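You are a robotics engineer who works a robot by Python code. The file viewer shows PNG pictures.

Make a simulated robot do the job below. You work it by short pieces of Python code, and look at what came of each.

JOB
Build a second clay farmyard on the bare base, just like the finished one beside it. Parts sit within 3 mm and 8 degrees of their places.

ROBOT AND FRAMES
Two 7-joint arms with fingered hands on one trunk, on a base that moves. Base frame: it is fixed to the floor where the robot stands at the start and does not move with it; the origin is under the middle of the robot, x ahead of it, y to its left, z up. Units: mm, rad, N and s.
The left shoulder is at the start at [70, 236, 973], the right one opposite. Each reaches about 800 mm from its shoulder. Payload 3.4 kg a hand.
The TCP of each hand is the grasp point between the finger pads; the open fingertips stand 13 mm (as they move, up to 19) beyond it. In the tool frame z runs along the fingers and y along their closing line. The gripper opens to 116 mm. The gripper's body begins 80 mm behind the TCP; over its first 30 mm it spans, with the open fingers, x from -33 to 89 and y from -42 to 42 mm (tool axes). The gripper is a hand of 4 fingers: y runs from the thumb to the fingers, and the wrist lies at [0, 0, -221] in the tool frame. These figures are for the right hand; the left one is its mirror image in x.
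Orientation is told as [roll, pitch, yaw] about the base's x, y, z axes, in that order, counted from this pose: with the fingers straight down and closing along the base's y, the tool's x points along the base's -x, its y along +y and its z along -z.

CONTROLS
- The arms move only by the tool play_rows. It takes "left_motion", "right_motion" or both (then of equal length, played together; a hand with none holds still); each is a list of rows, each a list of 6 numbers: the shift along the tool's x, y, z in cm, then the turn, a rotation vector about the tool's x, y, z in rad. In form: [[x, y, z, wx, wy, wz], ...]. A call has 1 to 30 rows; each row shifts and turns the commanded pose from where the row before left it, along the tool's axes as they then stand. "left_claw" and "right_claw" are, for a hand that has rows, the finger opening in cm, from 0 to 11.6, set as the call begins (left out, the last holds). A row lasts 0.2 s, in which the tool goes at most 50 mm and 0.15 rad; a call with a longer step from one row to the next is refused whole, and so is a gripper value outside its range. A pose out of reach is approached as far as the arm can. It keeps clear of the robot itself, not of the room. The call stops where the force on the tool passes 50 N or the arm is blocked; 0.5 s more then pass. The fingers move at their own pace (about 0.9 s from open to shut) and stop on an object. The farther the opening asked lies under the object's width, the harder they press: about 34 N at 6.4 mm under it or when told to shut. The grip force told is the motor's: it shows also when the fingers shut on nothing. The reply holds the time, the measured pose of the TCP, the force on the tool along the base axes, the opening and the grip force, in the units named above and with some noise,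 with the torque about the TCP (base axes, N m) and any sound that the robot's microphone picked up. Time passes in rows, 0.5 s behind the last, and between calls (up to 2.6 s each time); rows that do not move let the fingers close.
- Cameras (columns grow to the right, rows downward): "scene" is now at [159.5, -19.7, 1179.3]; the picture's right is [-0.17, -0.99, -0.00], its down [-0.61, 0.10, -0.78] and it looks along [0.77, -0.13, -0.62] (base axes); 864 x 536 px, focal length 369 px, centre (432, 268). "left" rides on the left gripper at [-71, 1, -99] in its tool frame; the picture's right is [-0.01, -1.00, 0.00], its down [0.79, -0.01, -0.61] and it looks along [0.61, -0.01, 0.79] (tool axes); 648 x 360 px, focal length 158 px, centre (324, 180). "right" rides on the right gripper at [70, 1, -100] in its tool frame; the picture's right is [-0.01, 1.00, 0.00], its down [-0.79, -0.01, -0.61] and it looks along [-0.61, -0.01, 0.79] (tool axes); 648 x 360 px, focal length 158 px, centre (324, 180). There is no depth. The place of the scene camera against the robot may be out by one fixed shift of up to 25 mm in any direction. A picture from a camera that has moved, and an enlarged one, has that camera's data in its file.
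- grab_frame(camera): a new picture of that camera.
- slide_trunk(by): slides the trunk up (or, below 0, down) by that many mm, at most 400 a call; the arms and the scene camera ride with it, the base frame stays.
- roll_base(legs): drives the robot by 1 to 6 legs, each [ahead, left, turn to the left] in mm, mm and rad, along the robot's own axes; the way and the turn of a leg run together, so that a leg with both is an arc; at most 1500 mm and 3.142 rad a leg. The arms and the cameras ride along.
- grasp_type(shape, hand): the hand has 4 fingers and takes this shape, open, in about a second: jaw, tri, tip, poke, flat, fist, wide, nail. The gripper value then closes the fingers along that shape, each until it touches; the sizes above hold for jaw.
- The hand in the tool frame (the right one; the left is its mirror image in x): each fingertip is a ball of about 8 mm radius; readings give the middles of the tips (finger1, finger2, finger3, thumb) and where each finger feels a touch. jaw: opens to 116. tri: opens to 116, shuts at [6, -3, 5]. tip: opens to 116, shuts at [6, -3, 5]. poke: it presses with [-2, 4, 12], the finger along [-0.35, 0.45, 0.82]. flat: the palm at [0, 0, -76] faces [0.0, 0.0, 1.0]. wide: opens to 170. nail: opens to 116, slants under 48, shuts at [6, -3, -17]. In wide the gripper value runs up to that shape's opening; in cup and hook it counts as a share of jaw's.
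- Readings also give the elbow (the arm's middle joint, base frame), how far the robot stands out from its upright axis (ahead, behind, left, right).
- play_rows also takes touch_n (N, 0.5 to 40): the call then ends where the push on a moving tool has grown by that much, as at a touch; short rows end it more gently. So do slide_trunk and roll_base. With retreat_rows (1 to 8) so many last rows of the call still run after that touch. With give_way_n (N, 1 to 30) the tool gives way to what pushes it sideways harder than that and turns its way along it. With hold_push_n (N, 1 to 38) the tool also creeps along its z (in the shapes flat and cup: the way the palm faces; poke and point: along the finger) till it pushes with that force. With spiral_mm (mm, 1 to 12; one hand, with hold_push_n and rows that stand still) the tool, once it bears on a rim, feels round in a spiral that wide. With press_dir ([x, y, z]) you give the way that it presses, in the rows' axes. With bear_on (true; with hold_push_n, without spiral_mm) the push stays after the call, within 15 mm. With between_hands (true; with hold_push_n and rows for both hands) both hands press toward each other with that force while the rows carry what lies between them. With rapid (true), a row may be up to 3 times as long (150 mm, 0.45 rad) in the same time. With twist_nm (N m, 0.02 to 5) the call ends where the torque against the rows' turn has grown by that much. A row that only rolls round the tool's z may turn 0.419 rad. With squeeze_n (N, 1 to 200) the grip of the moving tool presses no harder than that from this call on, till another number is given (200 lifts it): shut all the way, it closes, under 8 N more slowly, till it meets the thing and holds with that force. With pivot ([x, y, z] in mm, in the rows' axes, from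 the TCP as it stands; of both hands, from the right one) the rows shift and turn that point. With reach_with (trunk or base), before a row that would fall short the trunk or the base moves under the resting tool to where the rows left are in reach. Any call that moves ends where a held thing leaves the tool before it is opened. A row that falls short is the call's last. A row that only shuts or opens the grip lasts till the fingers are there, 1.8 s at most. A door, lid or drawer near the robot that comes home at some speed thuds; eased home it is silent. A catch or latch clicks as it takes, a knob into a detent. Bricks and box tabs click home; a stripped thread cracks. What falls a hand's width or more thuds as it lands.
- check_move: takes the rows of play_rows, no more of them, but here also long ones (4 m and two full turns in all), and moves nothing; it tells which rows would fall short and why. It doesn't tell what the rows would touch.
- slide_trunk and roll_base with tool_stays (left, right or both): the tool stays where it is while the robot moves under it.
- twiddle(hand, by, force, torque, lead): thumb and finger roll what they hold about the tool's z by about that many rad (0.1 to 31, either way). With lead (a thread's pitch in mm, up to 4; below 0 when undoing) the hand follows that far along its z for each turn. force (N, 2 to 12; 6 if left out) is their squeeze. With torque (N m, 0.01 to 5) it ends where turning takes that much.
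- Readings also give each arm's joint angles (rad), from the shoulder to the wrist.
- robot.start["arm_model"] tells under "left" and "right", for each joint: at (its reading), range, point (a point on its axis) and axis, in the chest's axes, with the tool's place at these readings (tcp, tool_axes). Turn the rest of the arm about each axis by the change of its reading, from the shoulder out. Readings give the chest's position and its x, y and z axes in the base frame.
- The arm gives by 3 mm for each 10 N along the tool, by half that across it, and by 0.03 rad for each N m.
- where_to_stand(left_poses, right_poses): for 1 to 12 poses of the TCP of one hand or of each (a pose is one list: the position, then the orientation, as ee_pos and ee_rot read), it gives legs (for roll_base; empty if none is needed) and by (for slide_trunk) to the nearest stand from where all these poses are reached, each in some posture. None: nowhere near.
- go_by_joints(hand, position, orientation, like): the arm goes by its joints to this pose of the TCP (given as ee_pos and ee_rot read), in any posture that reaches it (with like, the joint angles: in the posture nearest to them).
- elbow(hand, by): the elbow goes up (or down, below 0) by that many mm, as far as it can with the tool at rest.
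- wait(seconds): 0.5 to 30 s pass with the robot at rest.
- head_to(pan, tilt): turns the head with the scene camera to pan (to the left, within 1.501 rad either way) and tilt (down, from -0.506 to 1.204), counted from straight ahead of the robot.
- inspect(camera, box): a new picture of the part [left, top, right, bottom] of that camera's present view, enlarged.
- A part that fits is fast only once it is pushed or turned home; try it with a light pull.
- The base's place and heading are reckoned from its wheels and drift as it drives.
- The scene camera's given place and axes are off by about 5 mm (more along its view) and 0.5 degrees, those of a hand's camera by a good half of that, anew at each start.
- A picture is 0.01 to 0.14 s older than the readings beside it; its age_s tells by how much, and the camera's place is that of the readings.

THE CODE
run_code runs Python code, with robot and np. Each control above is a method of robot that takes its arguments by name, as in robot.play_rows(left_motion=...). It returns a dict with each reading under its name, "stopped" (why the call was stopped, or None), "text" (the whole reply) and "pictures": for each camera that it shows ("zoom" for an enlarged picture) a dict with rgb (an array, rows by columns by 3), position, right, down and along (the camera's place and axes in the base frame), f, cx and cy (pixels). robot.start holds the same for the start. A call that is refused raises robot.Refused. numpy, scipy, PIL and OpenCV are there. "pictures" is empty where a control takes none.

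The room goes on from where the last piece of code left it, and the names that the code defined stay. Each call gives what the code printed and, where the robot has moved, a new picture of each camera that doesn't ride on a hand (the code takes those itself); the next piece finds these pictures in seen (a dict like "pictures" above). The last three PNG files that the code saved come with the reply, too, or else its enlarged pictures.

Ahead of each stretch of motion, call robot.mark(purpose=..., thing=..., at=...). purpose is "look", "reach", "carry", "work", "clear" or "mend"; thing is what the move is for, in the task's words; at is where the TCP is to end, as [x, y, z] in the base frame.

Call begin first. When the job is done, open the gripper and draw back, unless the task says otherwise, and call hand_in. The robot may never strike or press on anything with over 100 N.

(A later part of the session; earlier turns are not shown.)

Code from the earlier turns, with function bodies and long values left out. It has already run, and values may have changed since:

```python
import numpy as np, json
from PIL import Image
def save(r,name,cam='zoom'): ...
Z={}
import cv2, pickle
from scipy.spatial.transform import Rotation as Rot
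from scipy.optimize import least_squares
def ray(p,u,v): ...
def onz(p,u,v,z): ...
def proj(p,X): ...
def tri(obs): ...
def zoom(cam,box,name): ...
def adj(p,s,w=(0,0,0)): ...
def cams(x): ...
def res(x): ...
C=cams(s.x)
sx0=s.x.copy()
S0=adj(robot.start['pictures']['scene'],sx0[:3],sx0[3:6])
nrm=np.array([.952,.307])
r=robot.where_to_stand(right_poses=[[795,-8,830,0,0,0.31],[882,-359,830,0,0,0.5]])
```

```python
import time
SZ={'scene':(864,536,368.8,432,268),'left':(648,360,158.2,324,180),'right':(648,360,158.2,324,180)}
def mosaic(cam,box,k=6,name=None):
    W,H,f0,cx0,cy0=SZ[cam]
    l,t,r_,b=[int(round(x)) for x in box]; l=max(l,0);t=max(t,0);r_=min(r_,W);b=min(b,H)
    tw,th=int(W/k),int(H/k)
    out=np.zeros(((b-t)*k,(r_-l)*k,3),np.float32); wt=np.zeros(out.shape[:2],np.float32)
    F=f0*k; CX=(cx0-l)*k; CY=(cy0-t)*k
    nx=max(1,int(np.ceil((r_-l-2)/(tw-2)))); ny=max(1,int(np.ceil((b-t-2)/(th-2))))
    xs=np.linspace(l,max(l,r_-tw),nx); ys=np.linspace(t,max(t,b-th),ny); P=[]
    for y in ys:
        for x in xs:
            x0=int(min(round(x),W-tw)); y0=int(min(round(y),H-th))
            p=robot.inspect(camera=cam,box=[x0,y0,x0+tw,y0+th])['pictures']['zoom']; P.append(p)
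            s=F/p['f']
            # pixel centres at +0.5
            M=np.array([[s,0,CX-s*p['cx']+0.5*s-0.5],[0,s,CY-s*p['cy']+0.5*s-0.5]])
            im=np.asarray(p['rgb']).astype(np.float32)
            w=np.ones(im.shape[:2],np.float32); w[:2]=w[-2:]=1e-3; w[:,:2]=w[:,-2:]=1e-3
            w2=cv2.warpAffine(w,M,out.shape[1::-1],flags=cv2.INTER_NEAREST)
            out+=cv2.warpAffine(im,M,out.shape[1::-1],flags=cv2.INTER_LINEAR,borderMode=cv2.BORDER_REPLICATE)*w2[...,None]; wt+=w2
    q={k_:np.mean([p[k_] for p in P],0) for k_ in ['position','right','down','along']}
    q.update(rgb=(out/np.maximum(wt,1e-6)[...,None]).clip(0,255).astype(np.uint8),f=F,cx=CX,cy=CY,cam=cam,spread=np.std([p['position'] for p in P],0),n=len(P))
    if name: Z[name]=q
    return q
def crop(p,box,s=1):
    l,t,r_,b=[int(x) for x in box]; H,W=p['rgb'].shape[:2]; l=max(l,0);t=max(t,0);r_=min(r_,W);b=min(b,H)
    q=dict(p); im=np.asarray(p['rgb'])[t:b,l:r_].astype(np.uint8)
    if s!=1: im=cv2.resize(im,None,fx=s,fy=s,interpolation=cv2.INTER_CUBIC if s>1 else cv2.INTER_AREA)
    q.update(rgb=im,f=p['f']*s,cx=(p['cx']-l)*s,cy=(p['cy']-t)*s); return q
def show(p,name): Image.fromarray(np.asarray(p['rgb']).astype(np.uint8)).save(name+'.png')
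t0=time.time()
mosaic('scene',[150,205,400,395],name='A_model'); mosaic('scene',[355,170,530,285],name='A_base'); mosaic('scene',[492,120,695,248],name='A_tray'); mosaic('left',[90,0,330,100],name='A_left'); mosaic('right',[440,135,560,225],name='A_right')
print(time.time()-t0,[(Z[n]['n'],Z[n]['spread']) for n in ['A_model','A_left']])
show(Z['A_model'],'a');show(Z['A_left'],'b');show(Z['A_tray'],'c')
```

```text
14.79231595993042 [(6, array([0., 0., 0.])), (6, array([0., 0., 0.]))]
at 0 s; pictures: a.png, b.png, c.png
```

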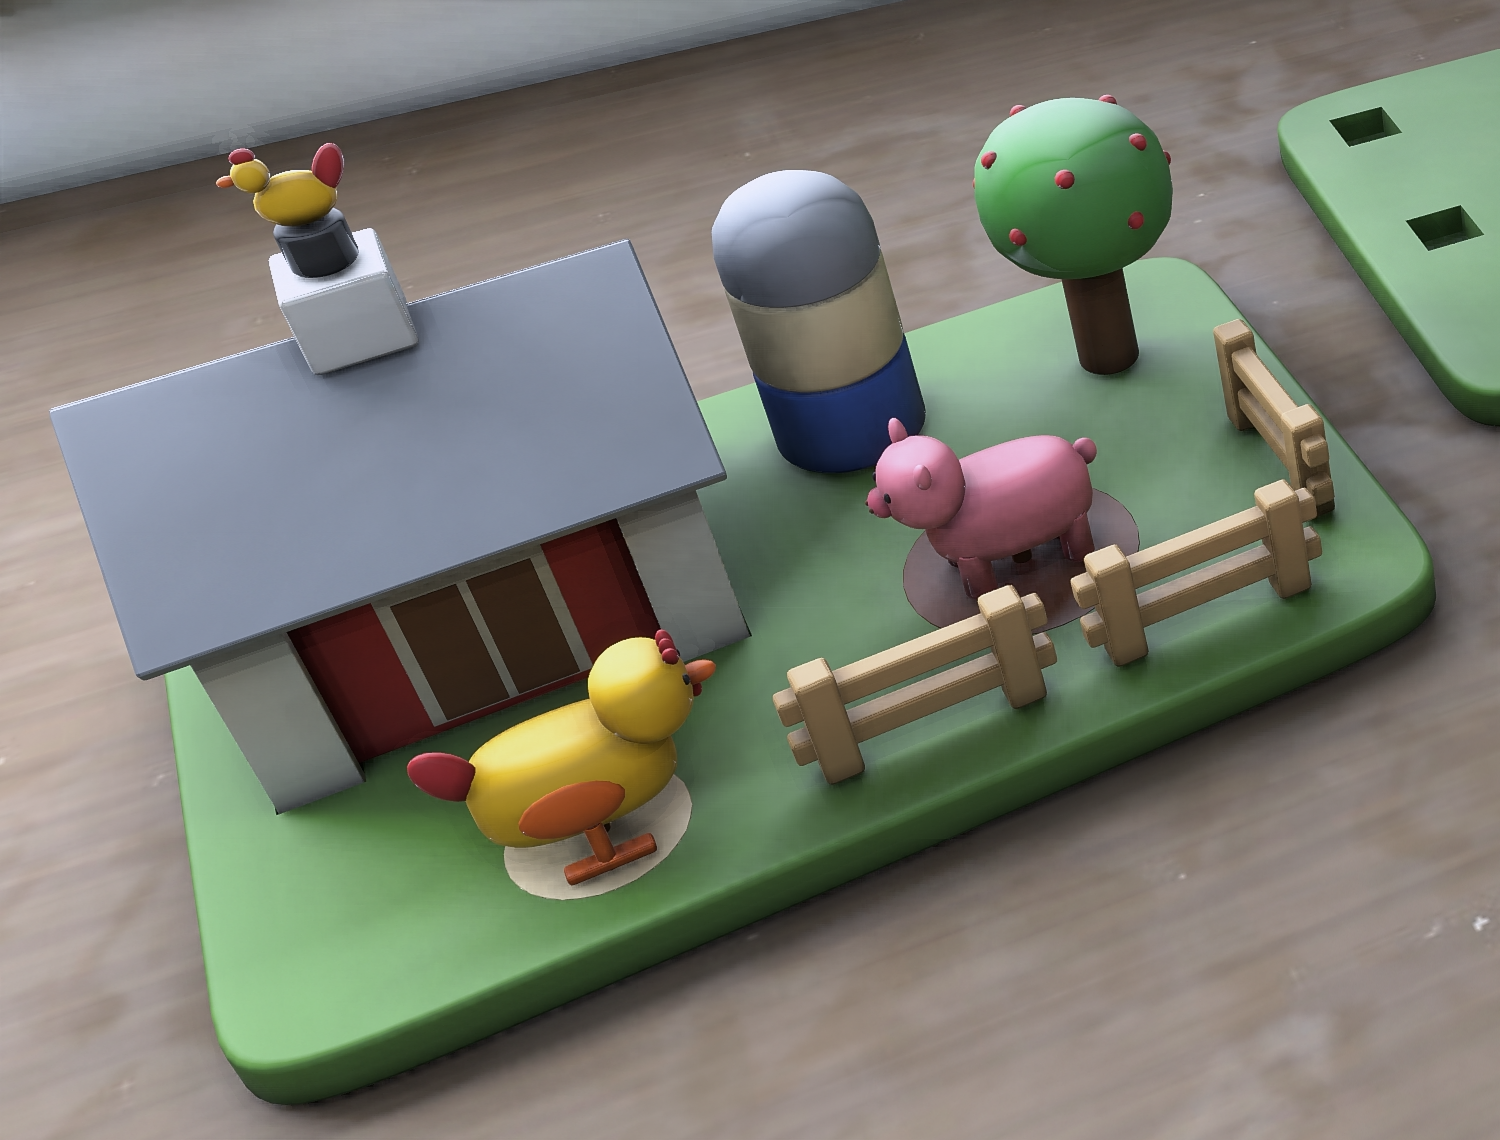

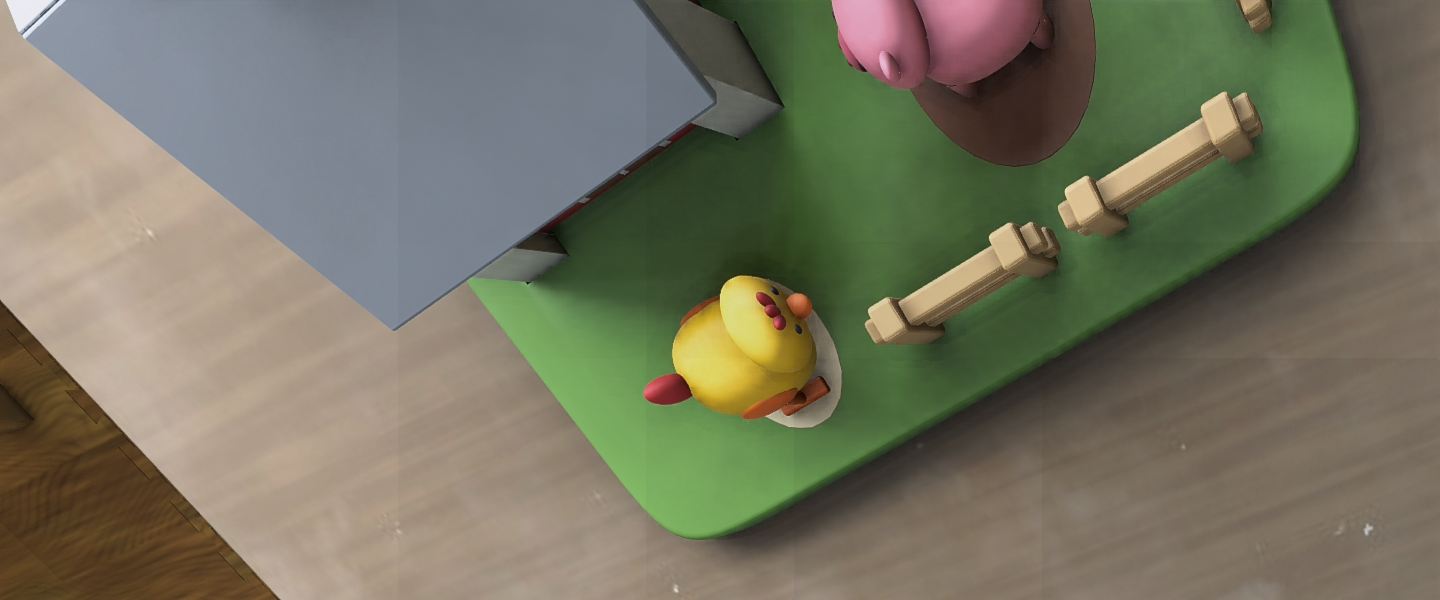

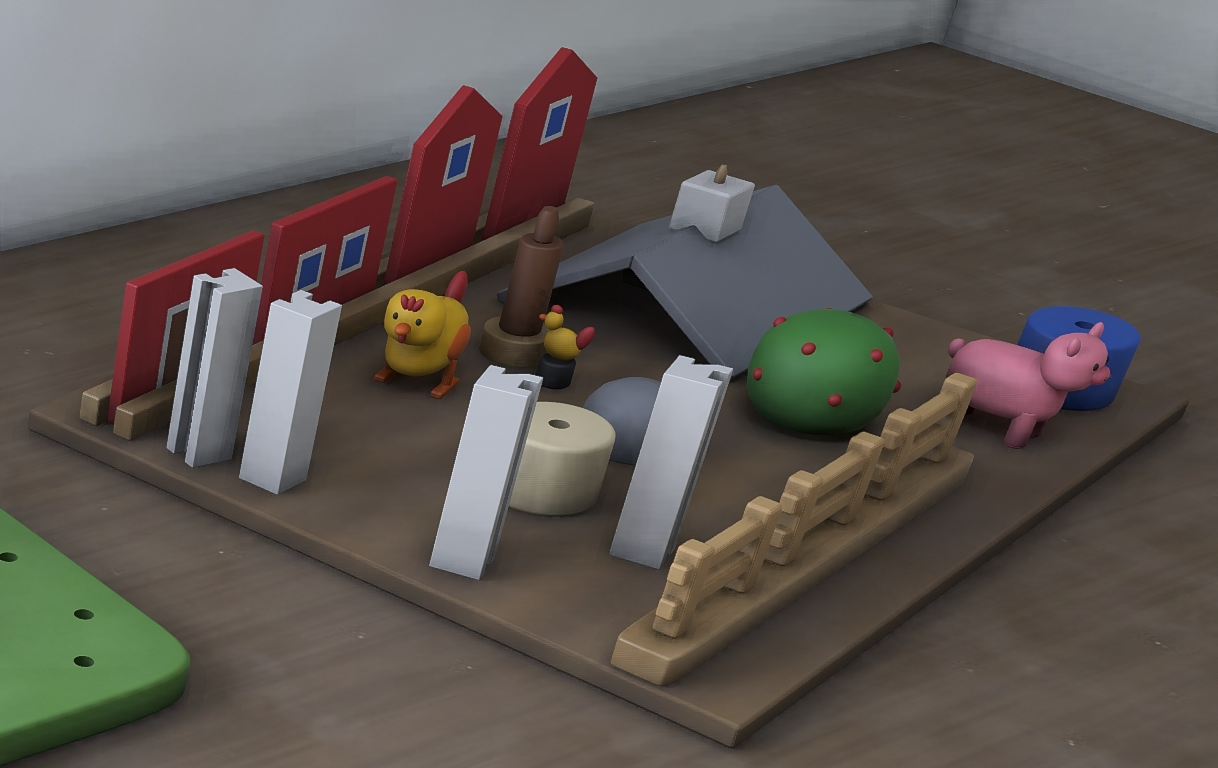

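```python
AM=robot.start['arm_model']
def fk(q,side='right',full=False):
    m=AM[side]; R=np.eye(3); t=np.zeros(3); J=[]; P=[]
    for i in range(7):
        a=np.array(m['axis'][i]); a=a/np.linalg.norm(a); p=np.array(m['point'][i])
        J.append((R@a,R@p+t)); P.append(R@p+t)
        Ri=Rot.from_rotvec(a*(q[i]-m['at'][i])).as_matrix()
        t=R@(p-Ri@p)+t; R=R@Ri
    T=np.array(m['tool_axes']).T
    if full: return R@np.array(m['tcp'])+t,R@T,J,P
    return R@np.array(m['tcp'])+t,R@T
R0=np.diag([-1.,1,-1])
def eul2R(e): return Rot.from_euler('xyz',e).as_matrix()@R0
def R2eul(R): return Rot.from_matrix(R@R0.T).as_euler('xyz')
def ik(pos,R,q0,side='right',it=60,mar=0.05):
    rg=np.array(AM[side]['range']); q=np.array(q0,float)
    for _ in range(it):
        p,Rq,J,P=fk(q,side,True)
        e=np.r_[(pos-p)/300,Rot.from_matrix(R@Rq.T).as_rotvec()]
        if np.linalg.norm(e)<1e-3: break
        Jm=np.array([np.r_[np.cross(a,p-o)/300,a] for a,o in J]).T
        free=np.ones(7,bool)
        for _2 in range(3):
            Jf=Jm*free; dq=Jf.T@np.linalg.solve(Jf@Jf.T+2e-3*np.eye(6),e)
            bad=((q<=rg[:,0]+mar+1e-6)&(dq<0))|((q>=rg[:,1]-mar-1e-6)&(dq>0))
            if not (bad&free).any(): break
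            free&=~bad
        dq*=min(1,0.4/np.abs(dq).max()); q=np.clip(q+dq,rg[:,0]+mar,rg[:,1]-mar)
    return q,np.linalg.norm(e[:3])*300,np.linalg.norm(e[3:])
q0=np.array(AM['right']['at'])
for qq in [[0,0,0,0.035,0,0,0],[0,1.57,0,0.035,0,0,0],[1.57,0,0,0.035,0,0,0]]:
    p,R,J,P=fk(qq,full=True); print(qq,p,P[1],P[3],P[5],np.linalg.norm(P[5]-P[1]))
th=np.radians(17.9); U=np.array([np.sin(th),-np.cos(th)]); V=np.array([np.cos(th),np.sin(th)])
def uv2xy(u,v): return U*u+V*(v+346)
T=dict(h1=(795,-8,830),h4=(729,-29,830),w4=(1050,-575,850),w1=(945,-390,830),blue=(872,-729,780),roof=(974,-617,820),f=(733,-258,800),hen=(693,-96,795),f1=(724,-478,800),vane=(776,-60,890))
for rel in [60,75,90]:
  a=np.radians(rel); sup=120*(abs(np.cos(a))+abs(np.sin(a)))+102
  for us in [520,560,600]:
    h=th+a; Rz=Rot.from_euler('z',h).as_matrix()
    sh=Rz@np.array([68,-235,0]); vc=-(sup+30); uc=us-sh[:2]@U; c=np.r_[uv2xy(uc,vc),1030]
    o=[]
    for k,X in T.items():
        w=Rz.T@(np.array(X)+[0,0,221]-c)-[68,-235,0]
        q,e,er=ik(Rz.T@(np.array(X)-c),Rz.T@eul2R([0,0,h]),q0); o.append(f"{k}:{np.linalg.norm(w):.0f}/{e:.0f}")
    print(rel,us,c[:2],' '.join(o))
```

```text
[0, 0, 0, 0.035, 0, 0, 0] [  88.   -235.64 -798.29] [  68.1 -234.7    0.6] [  97.31 -235.03 -272.76] [  79.84 -235.4  -577.04] 577.7556888889401
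[0, 1.57, 0, 0.035, 0, 0, 0] [   86.46 -1033.62     0.94] [  68.1 -234.7    0.6] [  96.78 -508.11    0.76] [  78.72 -812.36    0.86] 577.7556888889401
[1.57, 0, 0, 0.035, 0, 0, 0] [ 867.   -234.49   19.85] [  68.09 -234.7     0.6 ] [ 341.48 -234.6    29.59] [ 645.74 -234.58   11.87] 577.75568888894
60 520 [ 189.46 -423.66] h1:538/0 h4:480/0 w4:640/69 w1:512/0 blue:545/0 roof:580/0 f:334/0 hen:405/0 f1:299/55 vane:494/0
60 560 [ 201.76 -461.73] h1:559/2 h4:503/0 w4:619/26 w1:503/0 blue:513/0 roof:556/0 f:343/0 hen:428/0 f1:280/40 vane:513/0
60 600 [ 214.05 -499.79] h1:582/19 h4:529/0 w4:600/14 w1:496/0 blue:483/13 roof:533/0 f:355/0 hen:453/0 f1:266/23 vane:535/0
75 520 [ 225.11 -478.85] h1:518/0 h4:460/0 w4:621/47 w1:489/0 blue:531/0 roof:562/0 f:311/0 hen:385/0 f1:279/1 vane:473/0
75 560 [ 237.4  -516.92] h1:540/0 h4:485/0 w4:599/13 w1:479/0 blue:499/0 roof:537/0 f:319/0 hen:409/0 f1:259/27 vane:493/0
75 600 [ 249.69 -554.98] h1:563/0 h4:511/0 w4:579/0 w1:472/0 blue:467/0 roof:513/0 f:333/0 hen:435/0 f1:243/84 vane:516/0
90 520 [ 270.18 -530.65] h1:503/0 h4:446/0 w4:606/31 w1:473/12 blue:522/0 roof:549/2 f:294/23 hen:371/0 f1:265/0 vane:458/0
90 560 [ 282.47 -568.71] h1:525/0 h4:471/0 w4:584/3 w1:462/4 blue:489/0 roof:523/22 f:303/0 hen:395/0 f1:243/3 vane:479/0
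90 600 [ 294.76 -606.77] h1:550/0 h4:498/0 w4:564/0 w1:455/0 blue:456/0 roof:499/37 f:317/0 hen:422/0 f1:227/17 vane:502/0
at 0 s; pictures: none, as the robot has not moved
```

```python
rg=np.array(AM['right']['range'])
SH=np.array([68.1,-234.7,0.6])
def wrist_solutions(W,n=36):
    # all elbow swivels for wrist point W (chest frame); returns q1..q6 for vertical tool
    out=[]
    d=np.linalg.norm(W-SH)
    q4s=np.linspace(0.035,2.51,60); ds=[np.linalg.norm(fk([0,0,0,x,0,0,0],full=True)[3][5]-SH) for x in q4s] if 'DS' not in globals() else DS
    globals()['DS']=ds; ds=np.array(ds); i0=np.argmax(ds)
    if d>ds.max() or d<ds.min(): return []
    q4=np.interp(-d,-ds[i0:],q4s[i0:])
    p,R,J,P=fk([0,0,0,q4,0,0,0],full=True); w0=(P[5]-SH)/d; wn=(W-SH)/d
    Ra=Rot.align_vectors([wn],[w0])[0]
    A=np.array([J[0][0],J[1][0],J[2][0]]); A=np.round(A)
    for s in np.linspace(0,2*np.pi,n,endpoint=False):
        Rs=Rot.from_rotvec(wn*s)*Ra
        e=Rs.as_davenport(A,'intrinsic')
        el=SH+Rs.apply(P[3]-SH); fz=Rs.apply(J[4][0]); 
        for ee in [e,np.array([e[0]+np.pi,np.pi-e[1],e[2]+np.pi])]:
            ee=(ee+np.pi)%(2*np.pi)-np.pi
            if ee[1]<-0.5: ee[1]+=2*np.pi
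            fa=(W-el)/np.linalg.norm(W-el); q6=np.arccos(-fa[2])
            m=min(np.min(ee-rg[:3,0]),np.min(rg[:3,1]-ee),rg[3,1]-q4,2.007-q6)
            if m>0: out.append((m,ee,q4,q6,el))
    return out
p,R,J,P=fk(np.zeros(7),full=True); print([j[0] for j in J])
for rel,us,zc in [(70,600,1040),(80,600,1040),(90,600,1040),(90,600,1100),(80,600,1100)]:
    a=np.radians(rel); sup=120*(abs(np.cos(a))+abs(np.sin(a)))+102
    h=th+a; Rz=Rot.from_euler('z',h).as_matrix()
    sh=Rz@SH; vc=-(sup+30); uc=us-sh[:2]@U; c=np.r_[uv2xy(uc,vc),zc]
    print(rel,us,zc,c)
    for k,X in T.items():
        W=Rz.T@(np.array(X)+[0,0,221]-c); S=wrist_solutions(W)
        if S:
            b=max(S,key=lambda s:s[0]); print('  ',k,len(S),round(b[0],2),b[1],round(b[2],2),round(b[3],2),b[4],'elbow z range',round(min(s[4][2] for s in S)),round(max(s[4][2] for s in S)))
        else: print('  ',k,None)
```

```text
[array([ 0., -1.,  0.]), array([-1., -0., -0.]), array([ 0., -0., -1.]), array([ 0., -1.,  0.]), array([ 0., -0., -1.]), array([ 0., -1.,  0.]), array([ 0., -0., -1.])]
70 600 1040 [ 236.69 -536.96 1040.  ]
   h1 29 0.5 [1.73 0.28 1.96] 0.58 1.51 [ 321.86 -336.31   29.94] elbow z range -50 51
   h4 30 0.51 [ 1.89  1.05 -2.05] 1.15 1.48 [ 222.48 -459.01   38.42] elbow z range -114 125
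   w4 None
   w1 38 0.77 [2.19 0.65 1.73] 1.39 1.23 [ 234.44 -422.17  113.58] elbow z range -116 168
   blue 23 0.63 [1.96 1.34 1.4 ] 1.44 1.38 [  98.74 -507.33   18.29] elbow z range -166 149
   roof 47 0.59 [2.17 1.19 1.33] 1.12 1.41 [ 127.36 -498.77   48.92] elbow z range -128 129
   f 26 0.42 [ 0.49  2.12 -0.89] 2.09 1.1 [  25.33 -479.07  119.07] elbow z range -135 225
   hen 26 0.49 [ 1.48  1.34 -1.54] 1.62 1.51 [ 158.06 -494.38   -6.51] elbow z range -152 164
   f1 13 0.06 [1.09 0.16 1.63] 2.45 1.92 [ 301.83 -308.19 -124.08] elbow z range -147 241
   vane 26 0.45 [2.09 0.09 2.11] 1.11 1.41 [ 310.51 -285.02  120.12] elbow z range -53 155
80 600 1040 [ 263.86 -572.95 1040.  ]
   h1 36 0.55 [1.81 0.37 2.  ] 0.75 1.45 [ 309.12 -358.58   46.88] elbow z range -73 84
   h4 29 0.49 [ 1.92  1.26 -2.01] 1.22 1.52 [ 174.36 -486.95   26.18] elbow z range -115 144
   w4 33 0.47 [ 0.97  2.1  -2.1 ] 0.5 1.5 [ -35.18 -483.87   53.77] elbow z range -29 59
   w1 35 0.75 [2.22 0.74 1.58] 1.48 1.24 [ 213.69 -440.64  110.  ] elbow z range -111 177
   blue 8 0.45 [2.51 1.49 0.82] 1.49 1.4 [  53.24 -508.9    13.7 ] elbow z range -167 155
   roof 31 0.55 [2.22 1.32 1.14] 1.21 1.46 [  93.76 -506.26   34.87] elbow z range -127 140
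   f 28 0.37 [2.24 0.02 2.01] 2.14 0.94 [ 289.2  -265.62  161.02] elbow z range -145 229
   hen 27 0.69 [-0.34  1.88  0.03] 1.67 1.26 [ 123.3  -495.13   69.22] elbow z range -149 177
   f1 12 0.01 [1.04 0.3  1.72] 2.5 1.95 [ 283.83 -341.87 -131.89] elbow z range -142 241
   vane 29 0.58 [2.09 0.18 1.99] 1.2 1.41 [ 303.91 -308.58  121.08] elbow z range -55 170
90 600 1040 [ 294.79 -606.87 1040.  ]
   h1 40 0.56 [1.89 0.5  2.  ] 0.85 1.41 [ 288.26 -387.95   60.78] elbow z range -86 97
   h4 29 0.6 [-0.47  1.86  0.19] 1.27 1.4 [ 131.7  -494.97   62.16] elbow z range -112 153
   w4 31 0.39 [1.15 1.73 2.01] 0.67 1.62 [   0.08 -500.53   17.48] elbow z range -53 83
   w1 35 0.73 [2.23 0.85 1.43] 1.54 1.27 [ 190.46 -459.58  100.78] elbow z range -115 184
   blue 11 0.56 [1.45 1.68 1.82] 1.52 1.44 [   8.49 -503.07    0.06] elbow z range -164 0
   roof 12 0.47 [2.26 1.49 0.94] 1.27 1.54 [  55.03 -509.07   11.89] elbow z range -121 148
   f 24 0.33 [ 1.44 -0.03  1.58] 2.18 1.63 [ 339.71 -255.34  -36.56] elbow z range -139 232
   hen 30 0.68 [ 0.45  1.8  -0.7 ] 1.71 1.33 [  69.54 -505.25   49.39] elbow z range -144 187
   f1 None
   vane 28 0.6 [2.19 0.31 1.96] 1.26 1.35 [ 280.43 -343.17  137.46] elbow z range -52 177
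90 600 1100 [ 294.79 -606.87 1100.  ]
   h1 37 0.61 [1.68 0.49 1.95] 0.82 1.36 [ 296.52 -387.05   14.51] elbow z range -111 65
   h4 37 0.59 [1.76 0.19 1.95] 1.26 1.28 [ 328.96 -312.47   39.12] elbow z range -167 122
   w4 35 0.53 [1.49 1.72 1.83] 0.67 1.48 [  -1.05 -500.77   -1.74] elbow z range -81 53
   w1 38 0.78 [1.98 0.93 1.63] 1.52 1.22 [ 197.   -471.37   54.9 ] elbow z range -168 154
   blue 17 0.69 [1.93 1.72 1.47] 1.47 1.31 [   0.96 -500.35  -21.73] elbow z range -213 7
   roof 17 0.61 [1.48 1.53 1.85] 1.24 1.4 [  50.04 -508.94   -6.15] elbow z range -170 116
   f 31 0.37 [ 1.41 -0.03  1.77] 2.15 1.47 [ 337.78 -255.47  -48.61] elbow z range -199 198
   hen 32 0.82 [ 0.3   1.73 -0.69] 1.67 1.19 [  82.57 -507.64   30.13] elbow z range -204 152
   f1 20 0.02 [0.79 0.23 2.06] 2.49 1.95 [ 243.6  -321.31 -192.47] elbow z range -192 214
   vane 33 0.64 [1.97 0.29 1.92] 1.29 1.31 [ 306.35 -339.06   89.62] elbow z range -116 155
80 600 1100 [ 263.86 -572.95 1100.  ]
   h1 29 0.61 [1.62 0.37 1.91] 0.72 1.4 [ 313.7  -358.2     2.89] elbow z range -97 42
   h4 35 0.6 [ 1.65  1.26 -1.85] 1.2 1.4 [ 178.41 -486.51    2.06] elbow z range -161 114
   w4 37 0.5 [1.94 1.63 1.32] 0.5 1.5 [  25.24 -506.1    -8.61] elbow z range -57 30
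   w1 42 0.83 [2.01 0.81 1.73] 1.46 1.18 [ 221.85 -452.44   67.89] elbow z range -172 147
   blue 11 0.45 [1.33 1.56 2.12] 1.43 1.27 [  43.95 -508.37   -9.39] elbow z range -209 -9
   roof 40 0.69 [2.09 1.38 1.39] 1.18 1.32 [  85.87 -508.59   16.28] elbow z range -163 108
   f 33 0.41 [2.05 0.08 2.1 ] 2.11 0.89 [ 315.15 -280.48  112.18] elbow z range -207 195
   hen 30 0.66 [ 1.12  1.49 -1.34] 1.63 1.34 [ 116.8  -504.79  -15.48] elbow z range -209 143
   f1 19 0.06 [0.91 0.16 1.93] 2.45 1.88 [ 270.71 -305.12 -171.35] elbow z range -204 209
   vane 30 0.56 [-0.6   1.99  0.19] 1.23 1.34 [ 156.68 -482.42   80.39] elbow z range -116 147
at 0 s; pictures: none, as the robot has not moved
```

```python
a=mosaic('left',[180,20,648,180],k=3,name='A_edgeL'); b=mosaic('right',[120,30,648,230],k=3,name='A_edgeR'); show(a,'a'); show(b,'b')
```

```text
at 0 s; pictures: a.png, b.png
```

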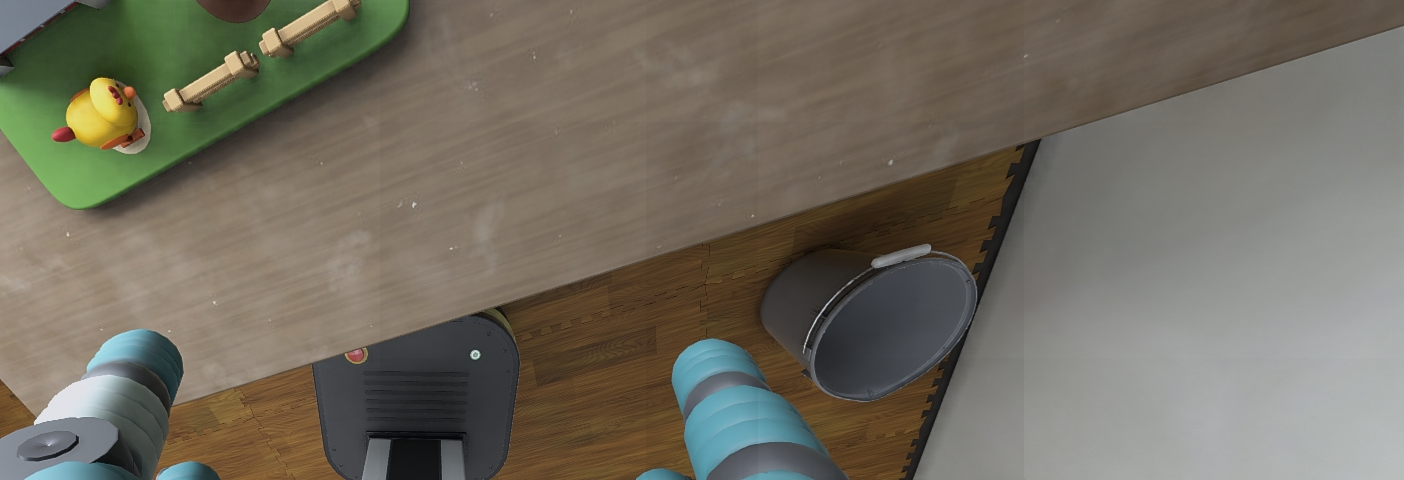

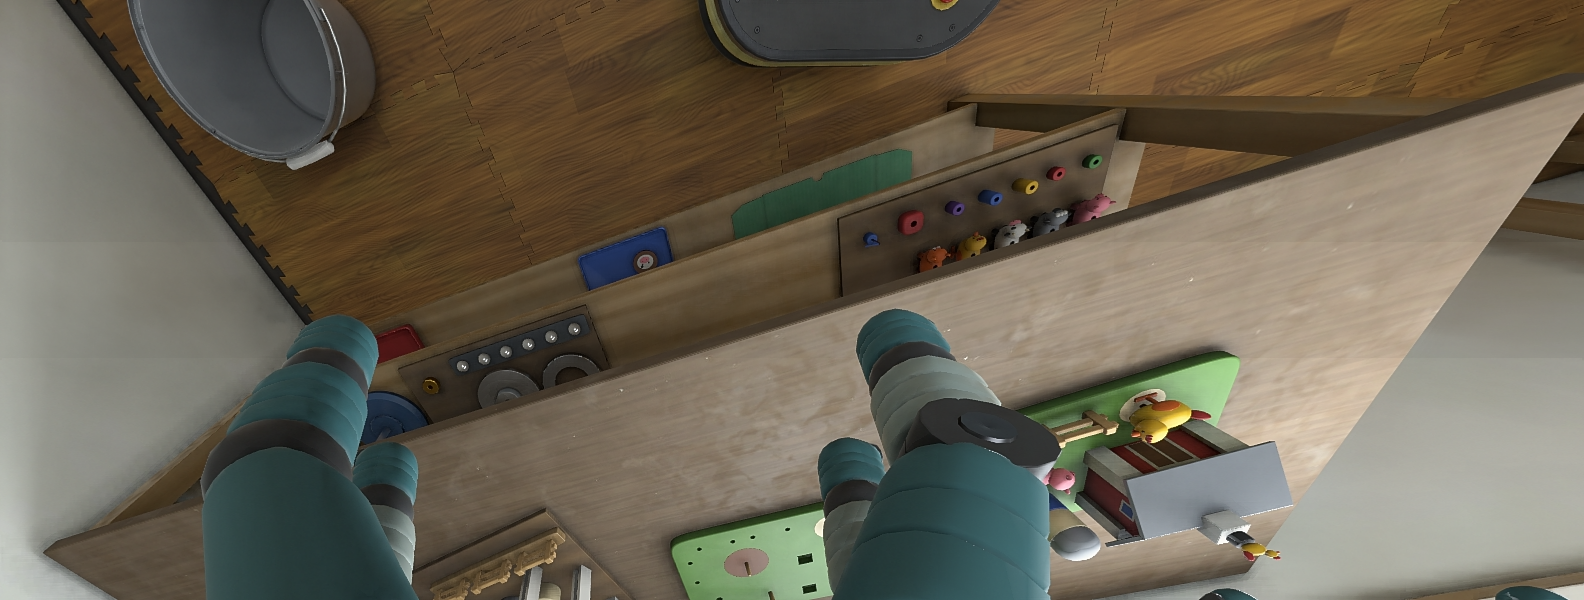

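```python
EL=adj(Z['A_edgeL'],sx0[6:9],sx0[9:12]); ER=adj(Z['A_edgeR'],sx0[12:15],sx0[15:18])
for z in [748,755]:
    print(z,[np.round([X@U,X@V-346]) for X in [onz(EL,*uv,z)[:2] for uv in [(172,404),(500,306),(1040,138),(1403,26)]]])
    print(z,[np.round([X@U,X@V-346]) for X in [onz(ER,*uv,z)[:2] for uv in [(57,541),(600,381),(1100,228),(1580,81)]]])
X,e=tri([(EL,901,256),(ER,311,154)]); print('bucket',X,e,X[:2]@U,X[:2]@V-346)
X=onz(ER,372,80,0);print(X,X[:2]@U,X[:2]@V-346)
print('specks',tri([(EL,414,204),(ER,1098,290)]),tri([(EL,214,302),(ER,1191,280)]),tri([(EL,890,162),(ER,621,388)]))
X=onz(ER,948,103,0);print('leg',X,X[:2]@U,X[:2]@V-346)
```

```text
748 [array([-129.,    3.]), array([205.,   0.]), array([603.,   2.]), array([800.,   3.])]
748 [array([1305.,    3.]), array([516.,   8.]), array([56.,  5.]), array([-252.,    4.])]
755 [array([-124.,    5.]), array([205.,   3.]), array([596.,   5.]), array([790.,   5.])]
755 [array([1291.,   -0.]), array([514.,   4.]), array([62.,  2.]), array([-241.,    0.])]
bucket [ 331.88 -882.71  236.48] [0.19, 0.19] 941.9889963901325 -301.49555759872027
[ 229.89 -840.57    0.  ] 870.5405507198836 -385.58955076215443
specks (array([430.59,   6.22, 797.9 ]), [50.24, 50.24]) (array([395.26, 158.14, 754.51]), [0.21, 0.21]) (array([ 500.89, -360.51,  755.23]), [0.95, 0.95])
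leg [282.41 314.56   0.  ] -212.53197801932257 19.4180167733806
at 0 s; pictures: none, as the robot has not moved
```

```python
rim=np.array([onz(EL,*uv,245)[:2] for uv in [(808,365),(862,400),(976,300),(935,252),(850,285),(930,370)]]); 
f=least_squares(lambda x:np.linalg.norm(rim-x[:2],axis=1)-x[2],[200,-950,130]).x; print('rim',f,f[:2]@U,f[:2]@V-346); bucket=f
def outline(c,h):
    pts=[]
    for a in np.linspace(0,2*np.pi,72):
        d=np.array([np.cos(a),np.sin(a)]); s=np.sign(d)*120; 
        if s[0]<0: s[0]=-161
        pts.append(s+102*d)
    Rz=np.array([[np.cos(h),-np.sin(h)],[np.sin(h),np.cos(h)]]); return np.array(pts)@Rz.T+c
def sim(legs,c=np.array([1.,1.]),h=0.0):
    c=c.copy(); mt=mb=1e9
    for a,l,t in legs:
        for i in range(100):
            hm=h+t/200; c+=np.array([[np.cos(hm),-np.sin(hm)],[np.sin(hm),np.cos(hm)]])@[a/100,l/100]; h+=t/100
            o=outline(c,h); mt=min(mt,348-(o@V).max()); mb=min(mb,np.linalg.norm(o-bucket[:2],axis=1).min()-bucket[2])
        print(c,h,'table',round(mt),'bucket',round(mb))
def arc(d,t):
    k=(t/2)/np.sin(t/2); R=np.array([[np.cos(t/2),np.sin(t/2)],[-np.sin(t/2),np.cos(t/2)]]); return list(k*R@d)+[t]
for tgt in [(230,-518),(225,-500)]:
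    l=arc(np.array(tgt)-[1,1],1.534); print(l); sim([l])
```

```text
rim [ 192.13 -936.52  149.33] 950.241362835364 -451.0135119915724
[np.float64(-215.845089516205), np.float64(-588.6398800920944), 1.534]
[ 230.   -518.01] 1.5339999999999978 table 33 bucket 24
[np.float64(-206.0178648542791), np.float64(-570.4812888750275), 1.534]
[ 225. -500.] 1.5339999999999978 table 32 bucket 39
at 0 s; pictures: none, as the robot has not moved
```

```python
tg1=uv2xy(420,-345); H=1.499
l1=arc(tg1-[1,1],H); tg2=uv2xy(550,-284); d=np.array([[np.cos(H),np.sin(H)],[-np.sin(H),np.cos(H)]])@(tg2-tg1); print(l1,d); sim([l1,[d[0],d[1],0]])
robot.mark(purpose='reach',thing='stand beside the table between the bare base and the tray of parts',at=[615,-215,1092])
r=robot.roll_base(legs=[[float(x) for x in l1]]); print(r['text'])
r=robot.head_to(pan=-1.3,tilt=0.75); print(r['text'])
```

```text
[np.float64(-196.14937343086783), np.float64(-419.1442326753006), 1.499] [ -97.66 -105.28]
[ 130.04 -399.37] 1.4990000000000003 table 89 bucket 120
[ 228.05 -504.32] 1.4990000000000003 table 28 bucket 59
time: 4.0
left_ee_pos: [189.8, 49.8, 1072.0]
left_ee_rot: [0.002, 0.001, 1.506]
left_ft_force: [0.0, -0.1, -0.9]
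left_torque: [0.03, -0.01, -0.01]
left_finger_gap: 115.5
left_grip_force: 0.0
left_shape: jaw
left_fingertips: [[-19.0, 66.1, 4.6], [18.7, 66.1, 5.4], [19.6, -66.2, 5.6], [-19.3, -66.2, 5.1]]
left_joint angles: [2.306, -0.136, -1.66, 0.663, -0.942, 2.011, -0.66]
left_elbow: [-22.4, -120.2, 1151.1]
right_ee_pos: [518.5, -107.8, 1091.8]
right_ee_rot: [0.002, 0.003, 1.506]
right_ft_force: [0.5, -0.5, 0.2]
right_torque: [0.0, -0.02, 0.0]
right_finger_gap: 116.0
right_grip_force: 0.1
right_shape: jaw
right_fingertips: [[18.4, 66.7, 4.8], [-19.0, 65.8, 4.4], [-18.8, -66.4, 5.1], [18.7, -66.7, 5.1]]
right_joint angles: [0.267, 2.496, 0.169, 1.616, -0.592, 1.901, 1.742]
right_elbow: [530.9, -387.0, 1194.1]
trunk travel left (down, up): [-479.0, 461.0]
robot x, y, heading: [135.0, -403.1, 1.506]
stands out: [550.0, 263.0, 294.0, 467.0]
chest position: [133.6, -400.2, 973.2]
chest axes: [[0.0653, 0.9979, -0.0022], [-0.9979, 0.0653, 0.0016], [0.0017, 0.0021, 1.0]]
head pan, tilt: [-0.168, 0.667]
cut short: leg 1
time: 5.8
left_ee_pos: [189.9, 49.4, 1072.2]
left_ee_rot: [0.002, 0.001, 1.506]
left_ft_force: [-0.1, -0.2, -0.1]
left_torque: [-0.02, 0.0, 0.02]
left_finger_gap: 115.5
left_grip_force: 0.0
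left_shape: jaw
left_fingertips: [[-19.0, 66.1, 4.6], [18.7, 66.1, 5.4], [19.6, -66.2, 5.6], [-19.3, -66.2, 5.1]]
left_joint angles: [2.306, -0.138, -1.66, 0.661, -0.942, 2.011, -0.66]
left_elbow: [-19.9, -119.4, 1150.4]
right_ee_pos: [518.6, -108.3, 1091.9]
right_ee_rot: [0.002, 0.001, 1.506]
right_ft_force: [0.6, -0.3, 0.8]
right_torque: [0.03, -0.02, 0.03]
right_finger_gap: 116.0
right_grip_force: 0.1
right_shape: jaw
right_fingertips: [[18.4, 66.7, 4.8], [-19.0, 65.8, 4.4], [-18.8, -66.4, 5.1], [18.7, -66.7, 5.1]]
right_joint angles: [0.269, 2.496, 0.169, 1.616, -0.592, 1.901, 1.742]
right_elbow: [530.1, -389.9, 1196.2]
trunk travel left (down, up): [-479.0, 461.0]
robot x, y, heading: [134.8, -403.0, 1.505]
stands out: [550.0, 263.0, 294.0, 467.0]
chest position: [133.3, -400.4, 973.2]
chest axes: [[0.0656, 0.9978, -0.0019], [-0.9978, 0.0656, 0.0014], [0.0016, 0.0018, 1.0]]
head pan, tilt: [-1.299, 0.75]
at 6 s; pictures: scene
```

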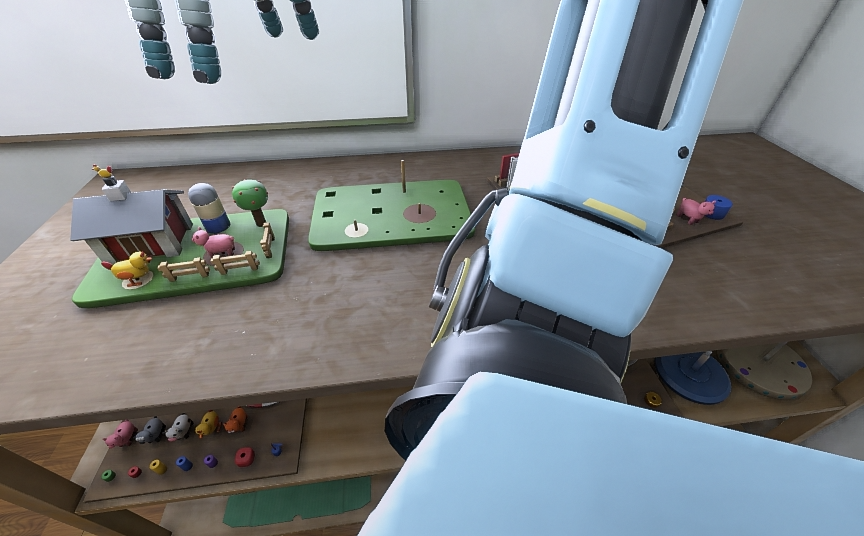

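```python
sc=seen['scene']; print({k:v for k,v in sc.items() if k!='rgb'})
mosaic('scene',[60,150,300,315],name='B_model'); mosaic('scene',[300,150,480,260],name='B_base')
r=robot.grab_frame(camera='right'); Z['B_r']=r['pictures']['right']; r=robot.grab_frame(camera='left'); Z['B_l']=r['pictures']['left']
show(Z['B_base'],'a'); show(crop(Z['B_r'],[0,0,648,360],2),'b'); show(crop(Z['B_l'],[0,0,648,360],2),'c')
```

```text
{'position': array([ 238.6, -328.5, 1170.3]), 'right': array([ 0.21, -0.98,  0.  ]), 'down': array([-0.67, -0.14, -0.73]), 'along': array([ 0.71,  0.15, -0.68]), 'f': 368.8, 'cx': 432.0, 'cy': 268.0, 'age_s': 0.091}
at 6 s; pictures: a.png, b.png, c.png
```

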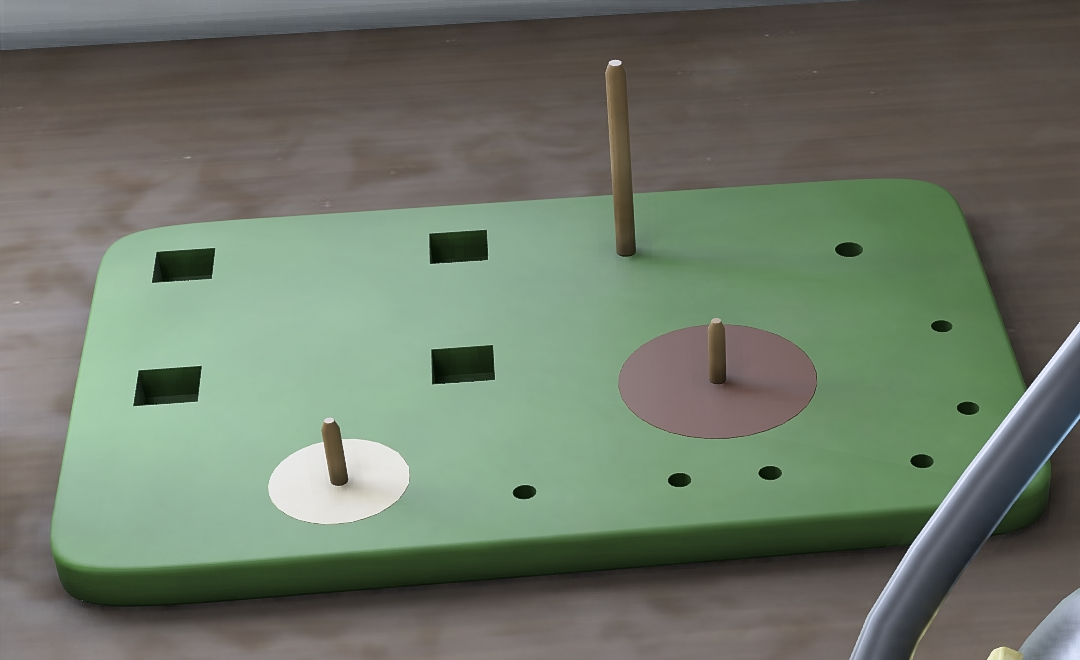

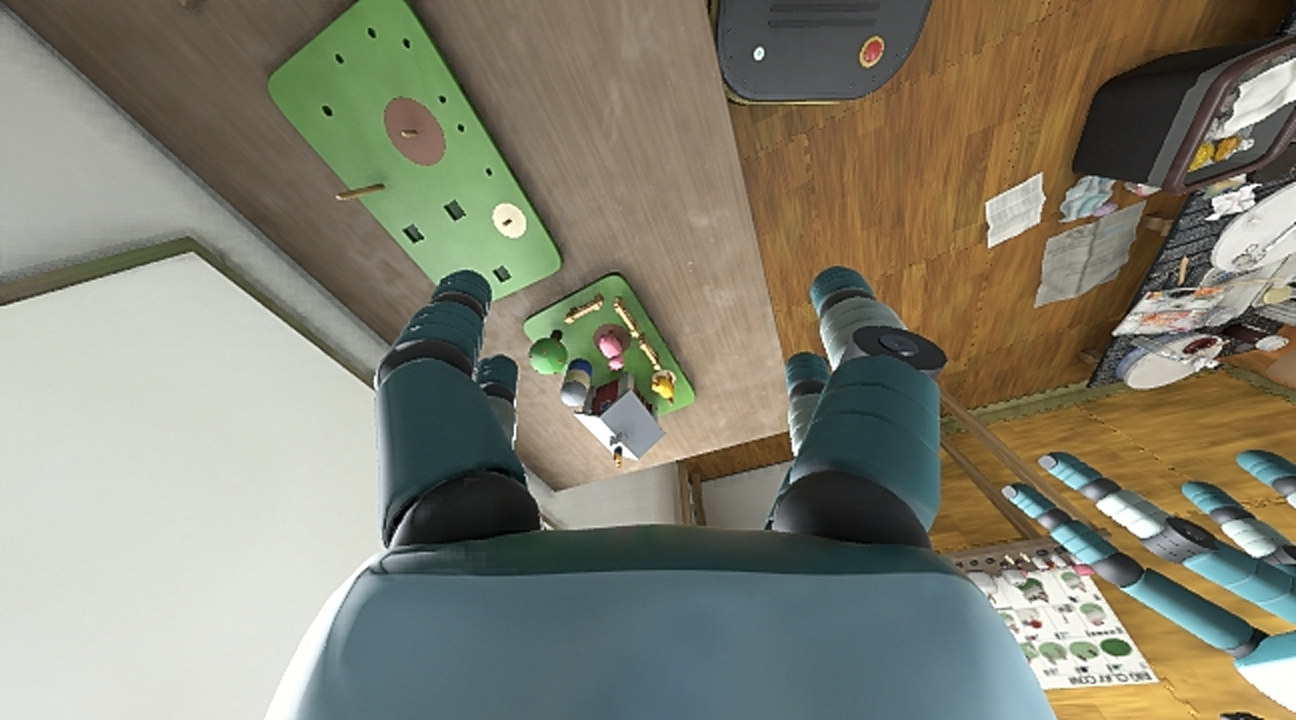

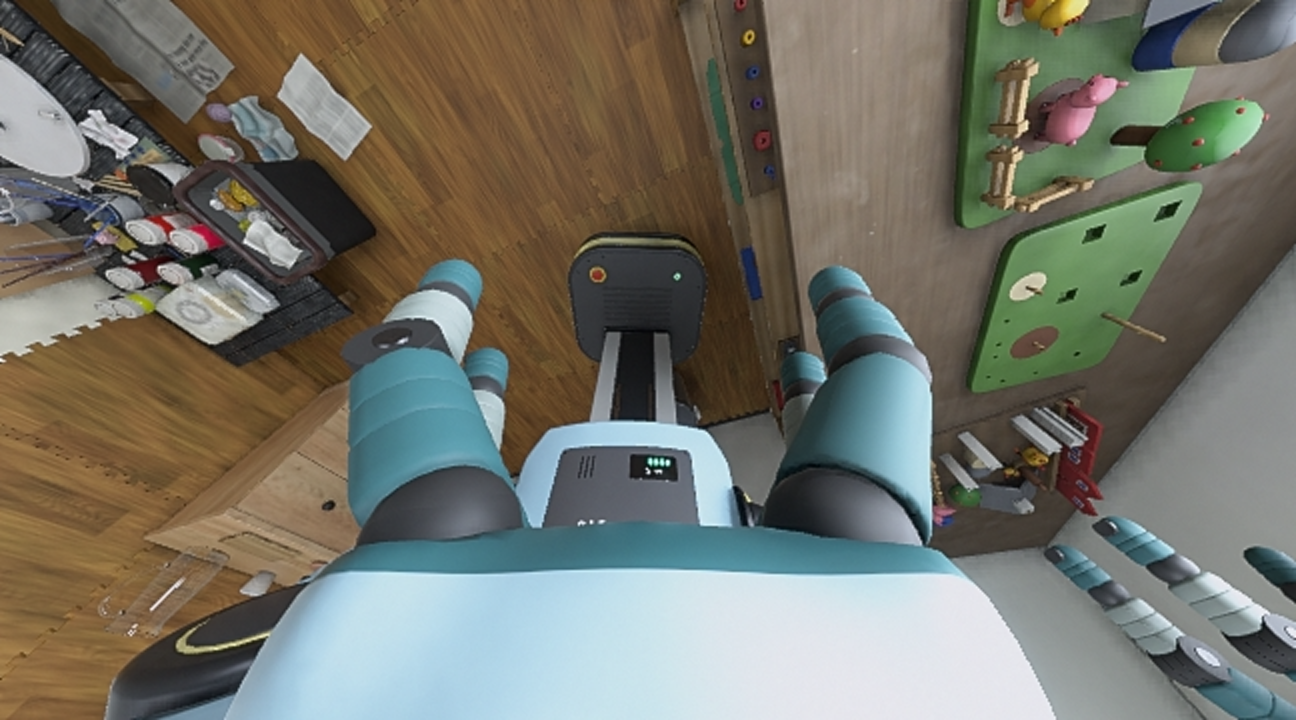

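```python
BR=crop(Z['B_r'],[0,0,648,360],2); BL=crop(Z['B_l'],[0,0,648,360],2)
print([np.round([X@U,X@V-346]) for X in [onz(BR,*uv,755)[:2] for uv in [(703,0),(740,158),(787,430)]]])
print([np.round([X@U,X@V-346]) for X in [onz(BL,*uv,755)[:2] for uv in [(764,0),(793,240)]]])
for nm,a,b in [('tree',(327,111),(1076,354)),('h3',(455,210),(1067,295)),('h2',(413,233),(1130,277)),('h4',(502,274),(1094,233)),('pin',(337,197),(1165,339))]:
    print(nm,tri([(BR,*a),(BL,*b)]))
mosaic('right',[125,0,290,160],name='B_rbase'); mosaic('right',[255,130,355,240],name='B_rmodel'); mosaic('left',[470,0,648,260],name='B_lall')
show(Z['B_rmodel'],'a'); show(Z['B_lall'],'b'); show(Z['B_model'],'c')
```

```text
[array([389.,   8.]), array([253.,   3.]), array([-260.,   16.])]
[array([-95.,   1.]), array([127.,   4.])]
tree (array([ 848.14, -210.75,  768.66]), [1.03, 1.03])
h3 (array([ 759.25, -106.37,  767.36]), [0.61, 0.61])
h2 (array([825.48, -84.19, 766.41]), [0.05, 0.05])
h4 (array([730.  , -21.95, 768.2 ]), [0.49, 0.49])
pin (array([ 834.64, -138.86,  834.04]), [0.12, 0.12])
at 6 s; pictures: a.png, b.png, c.png
```

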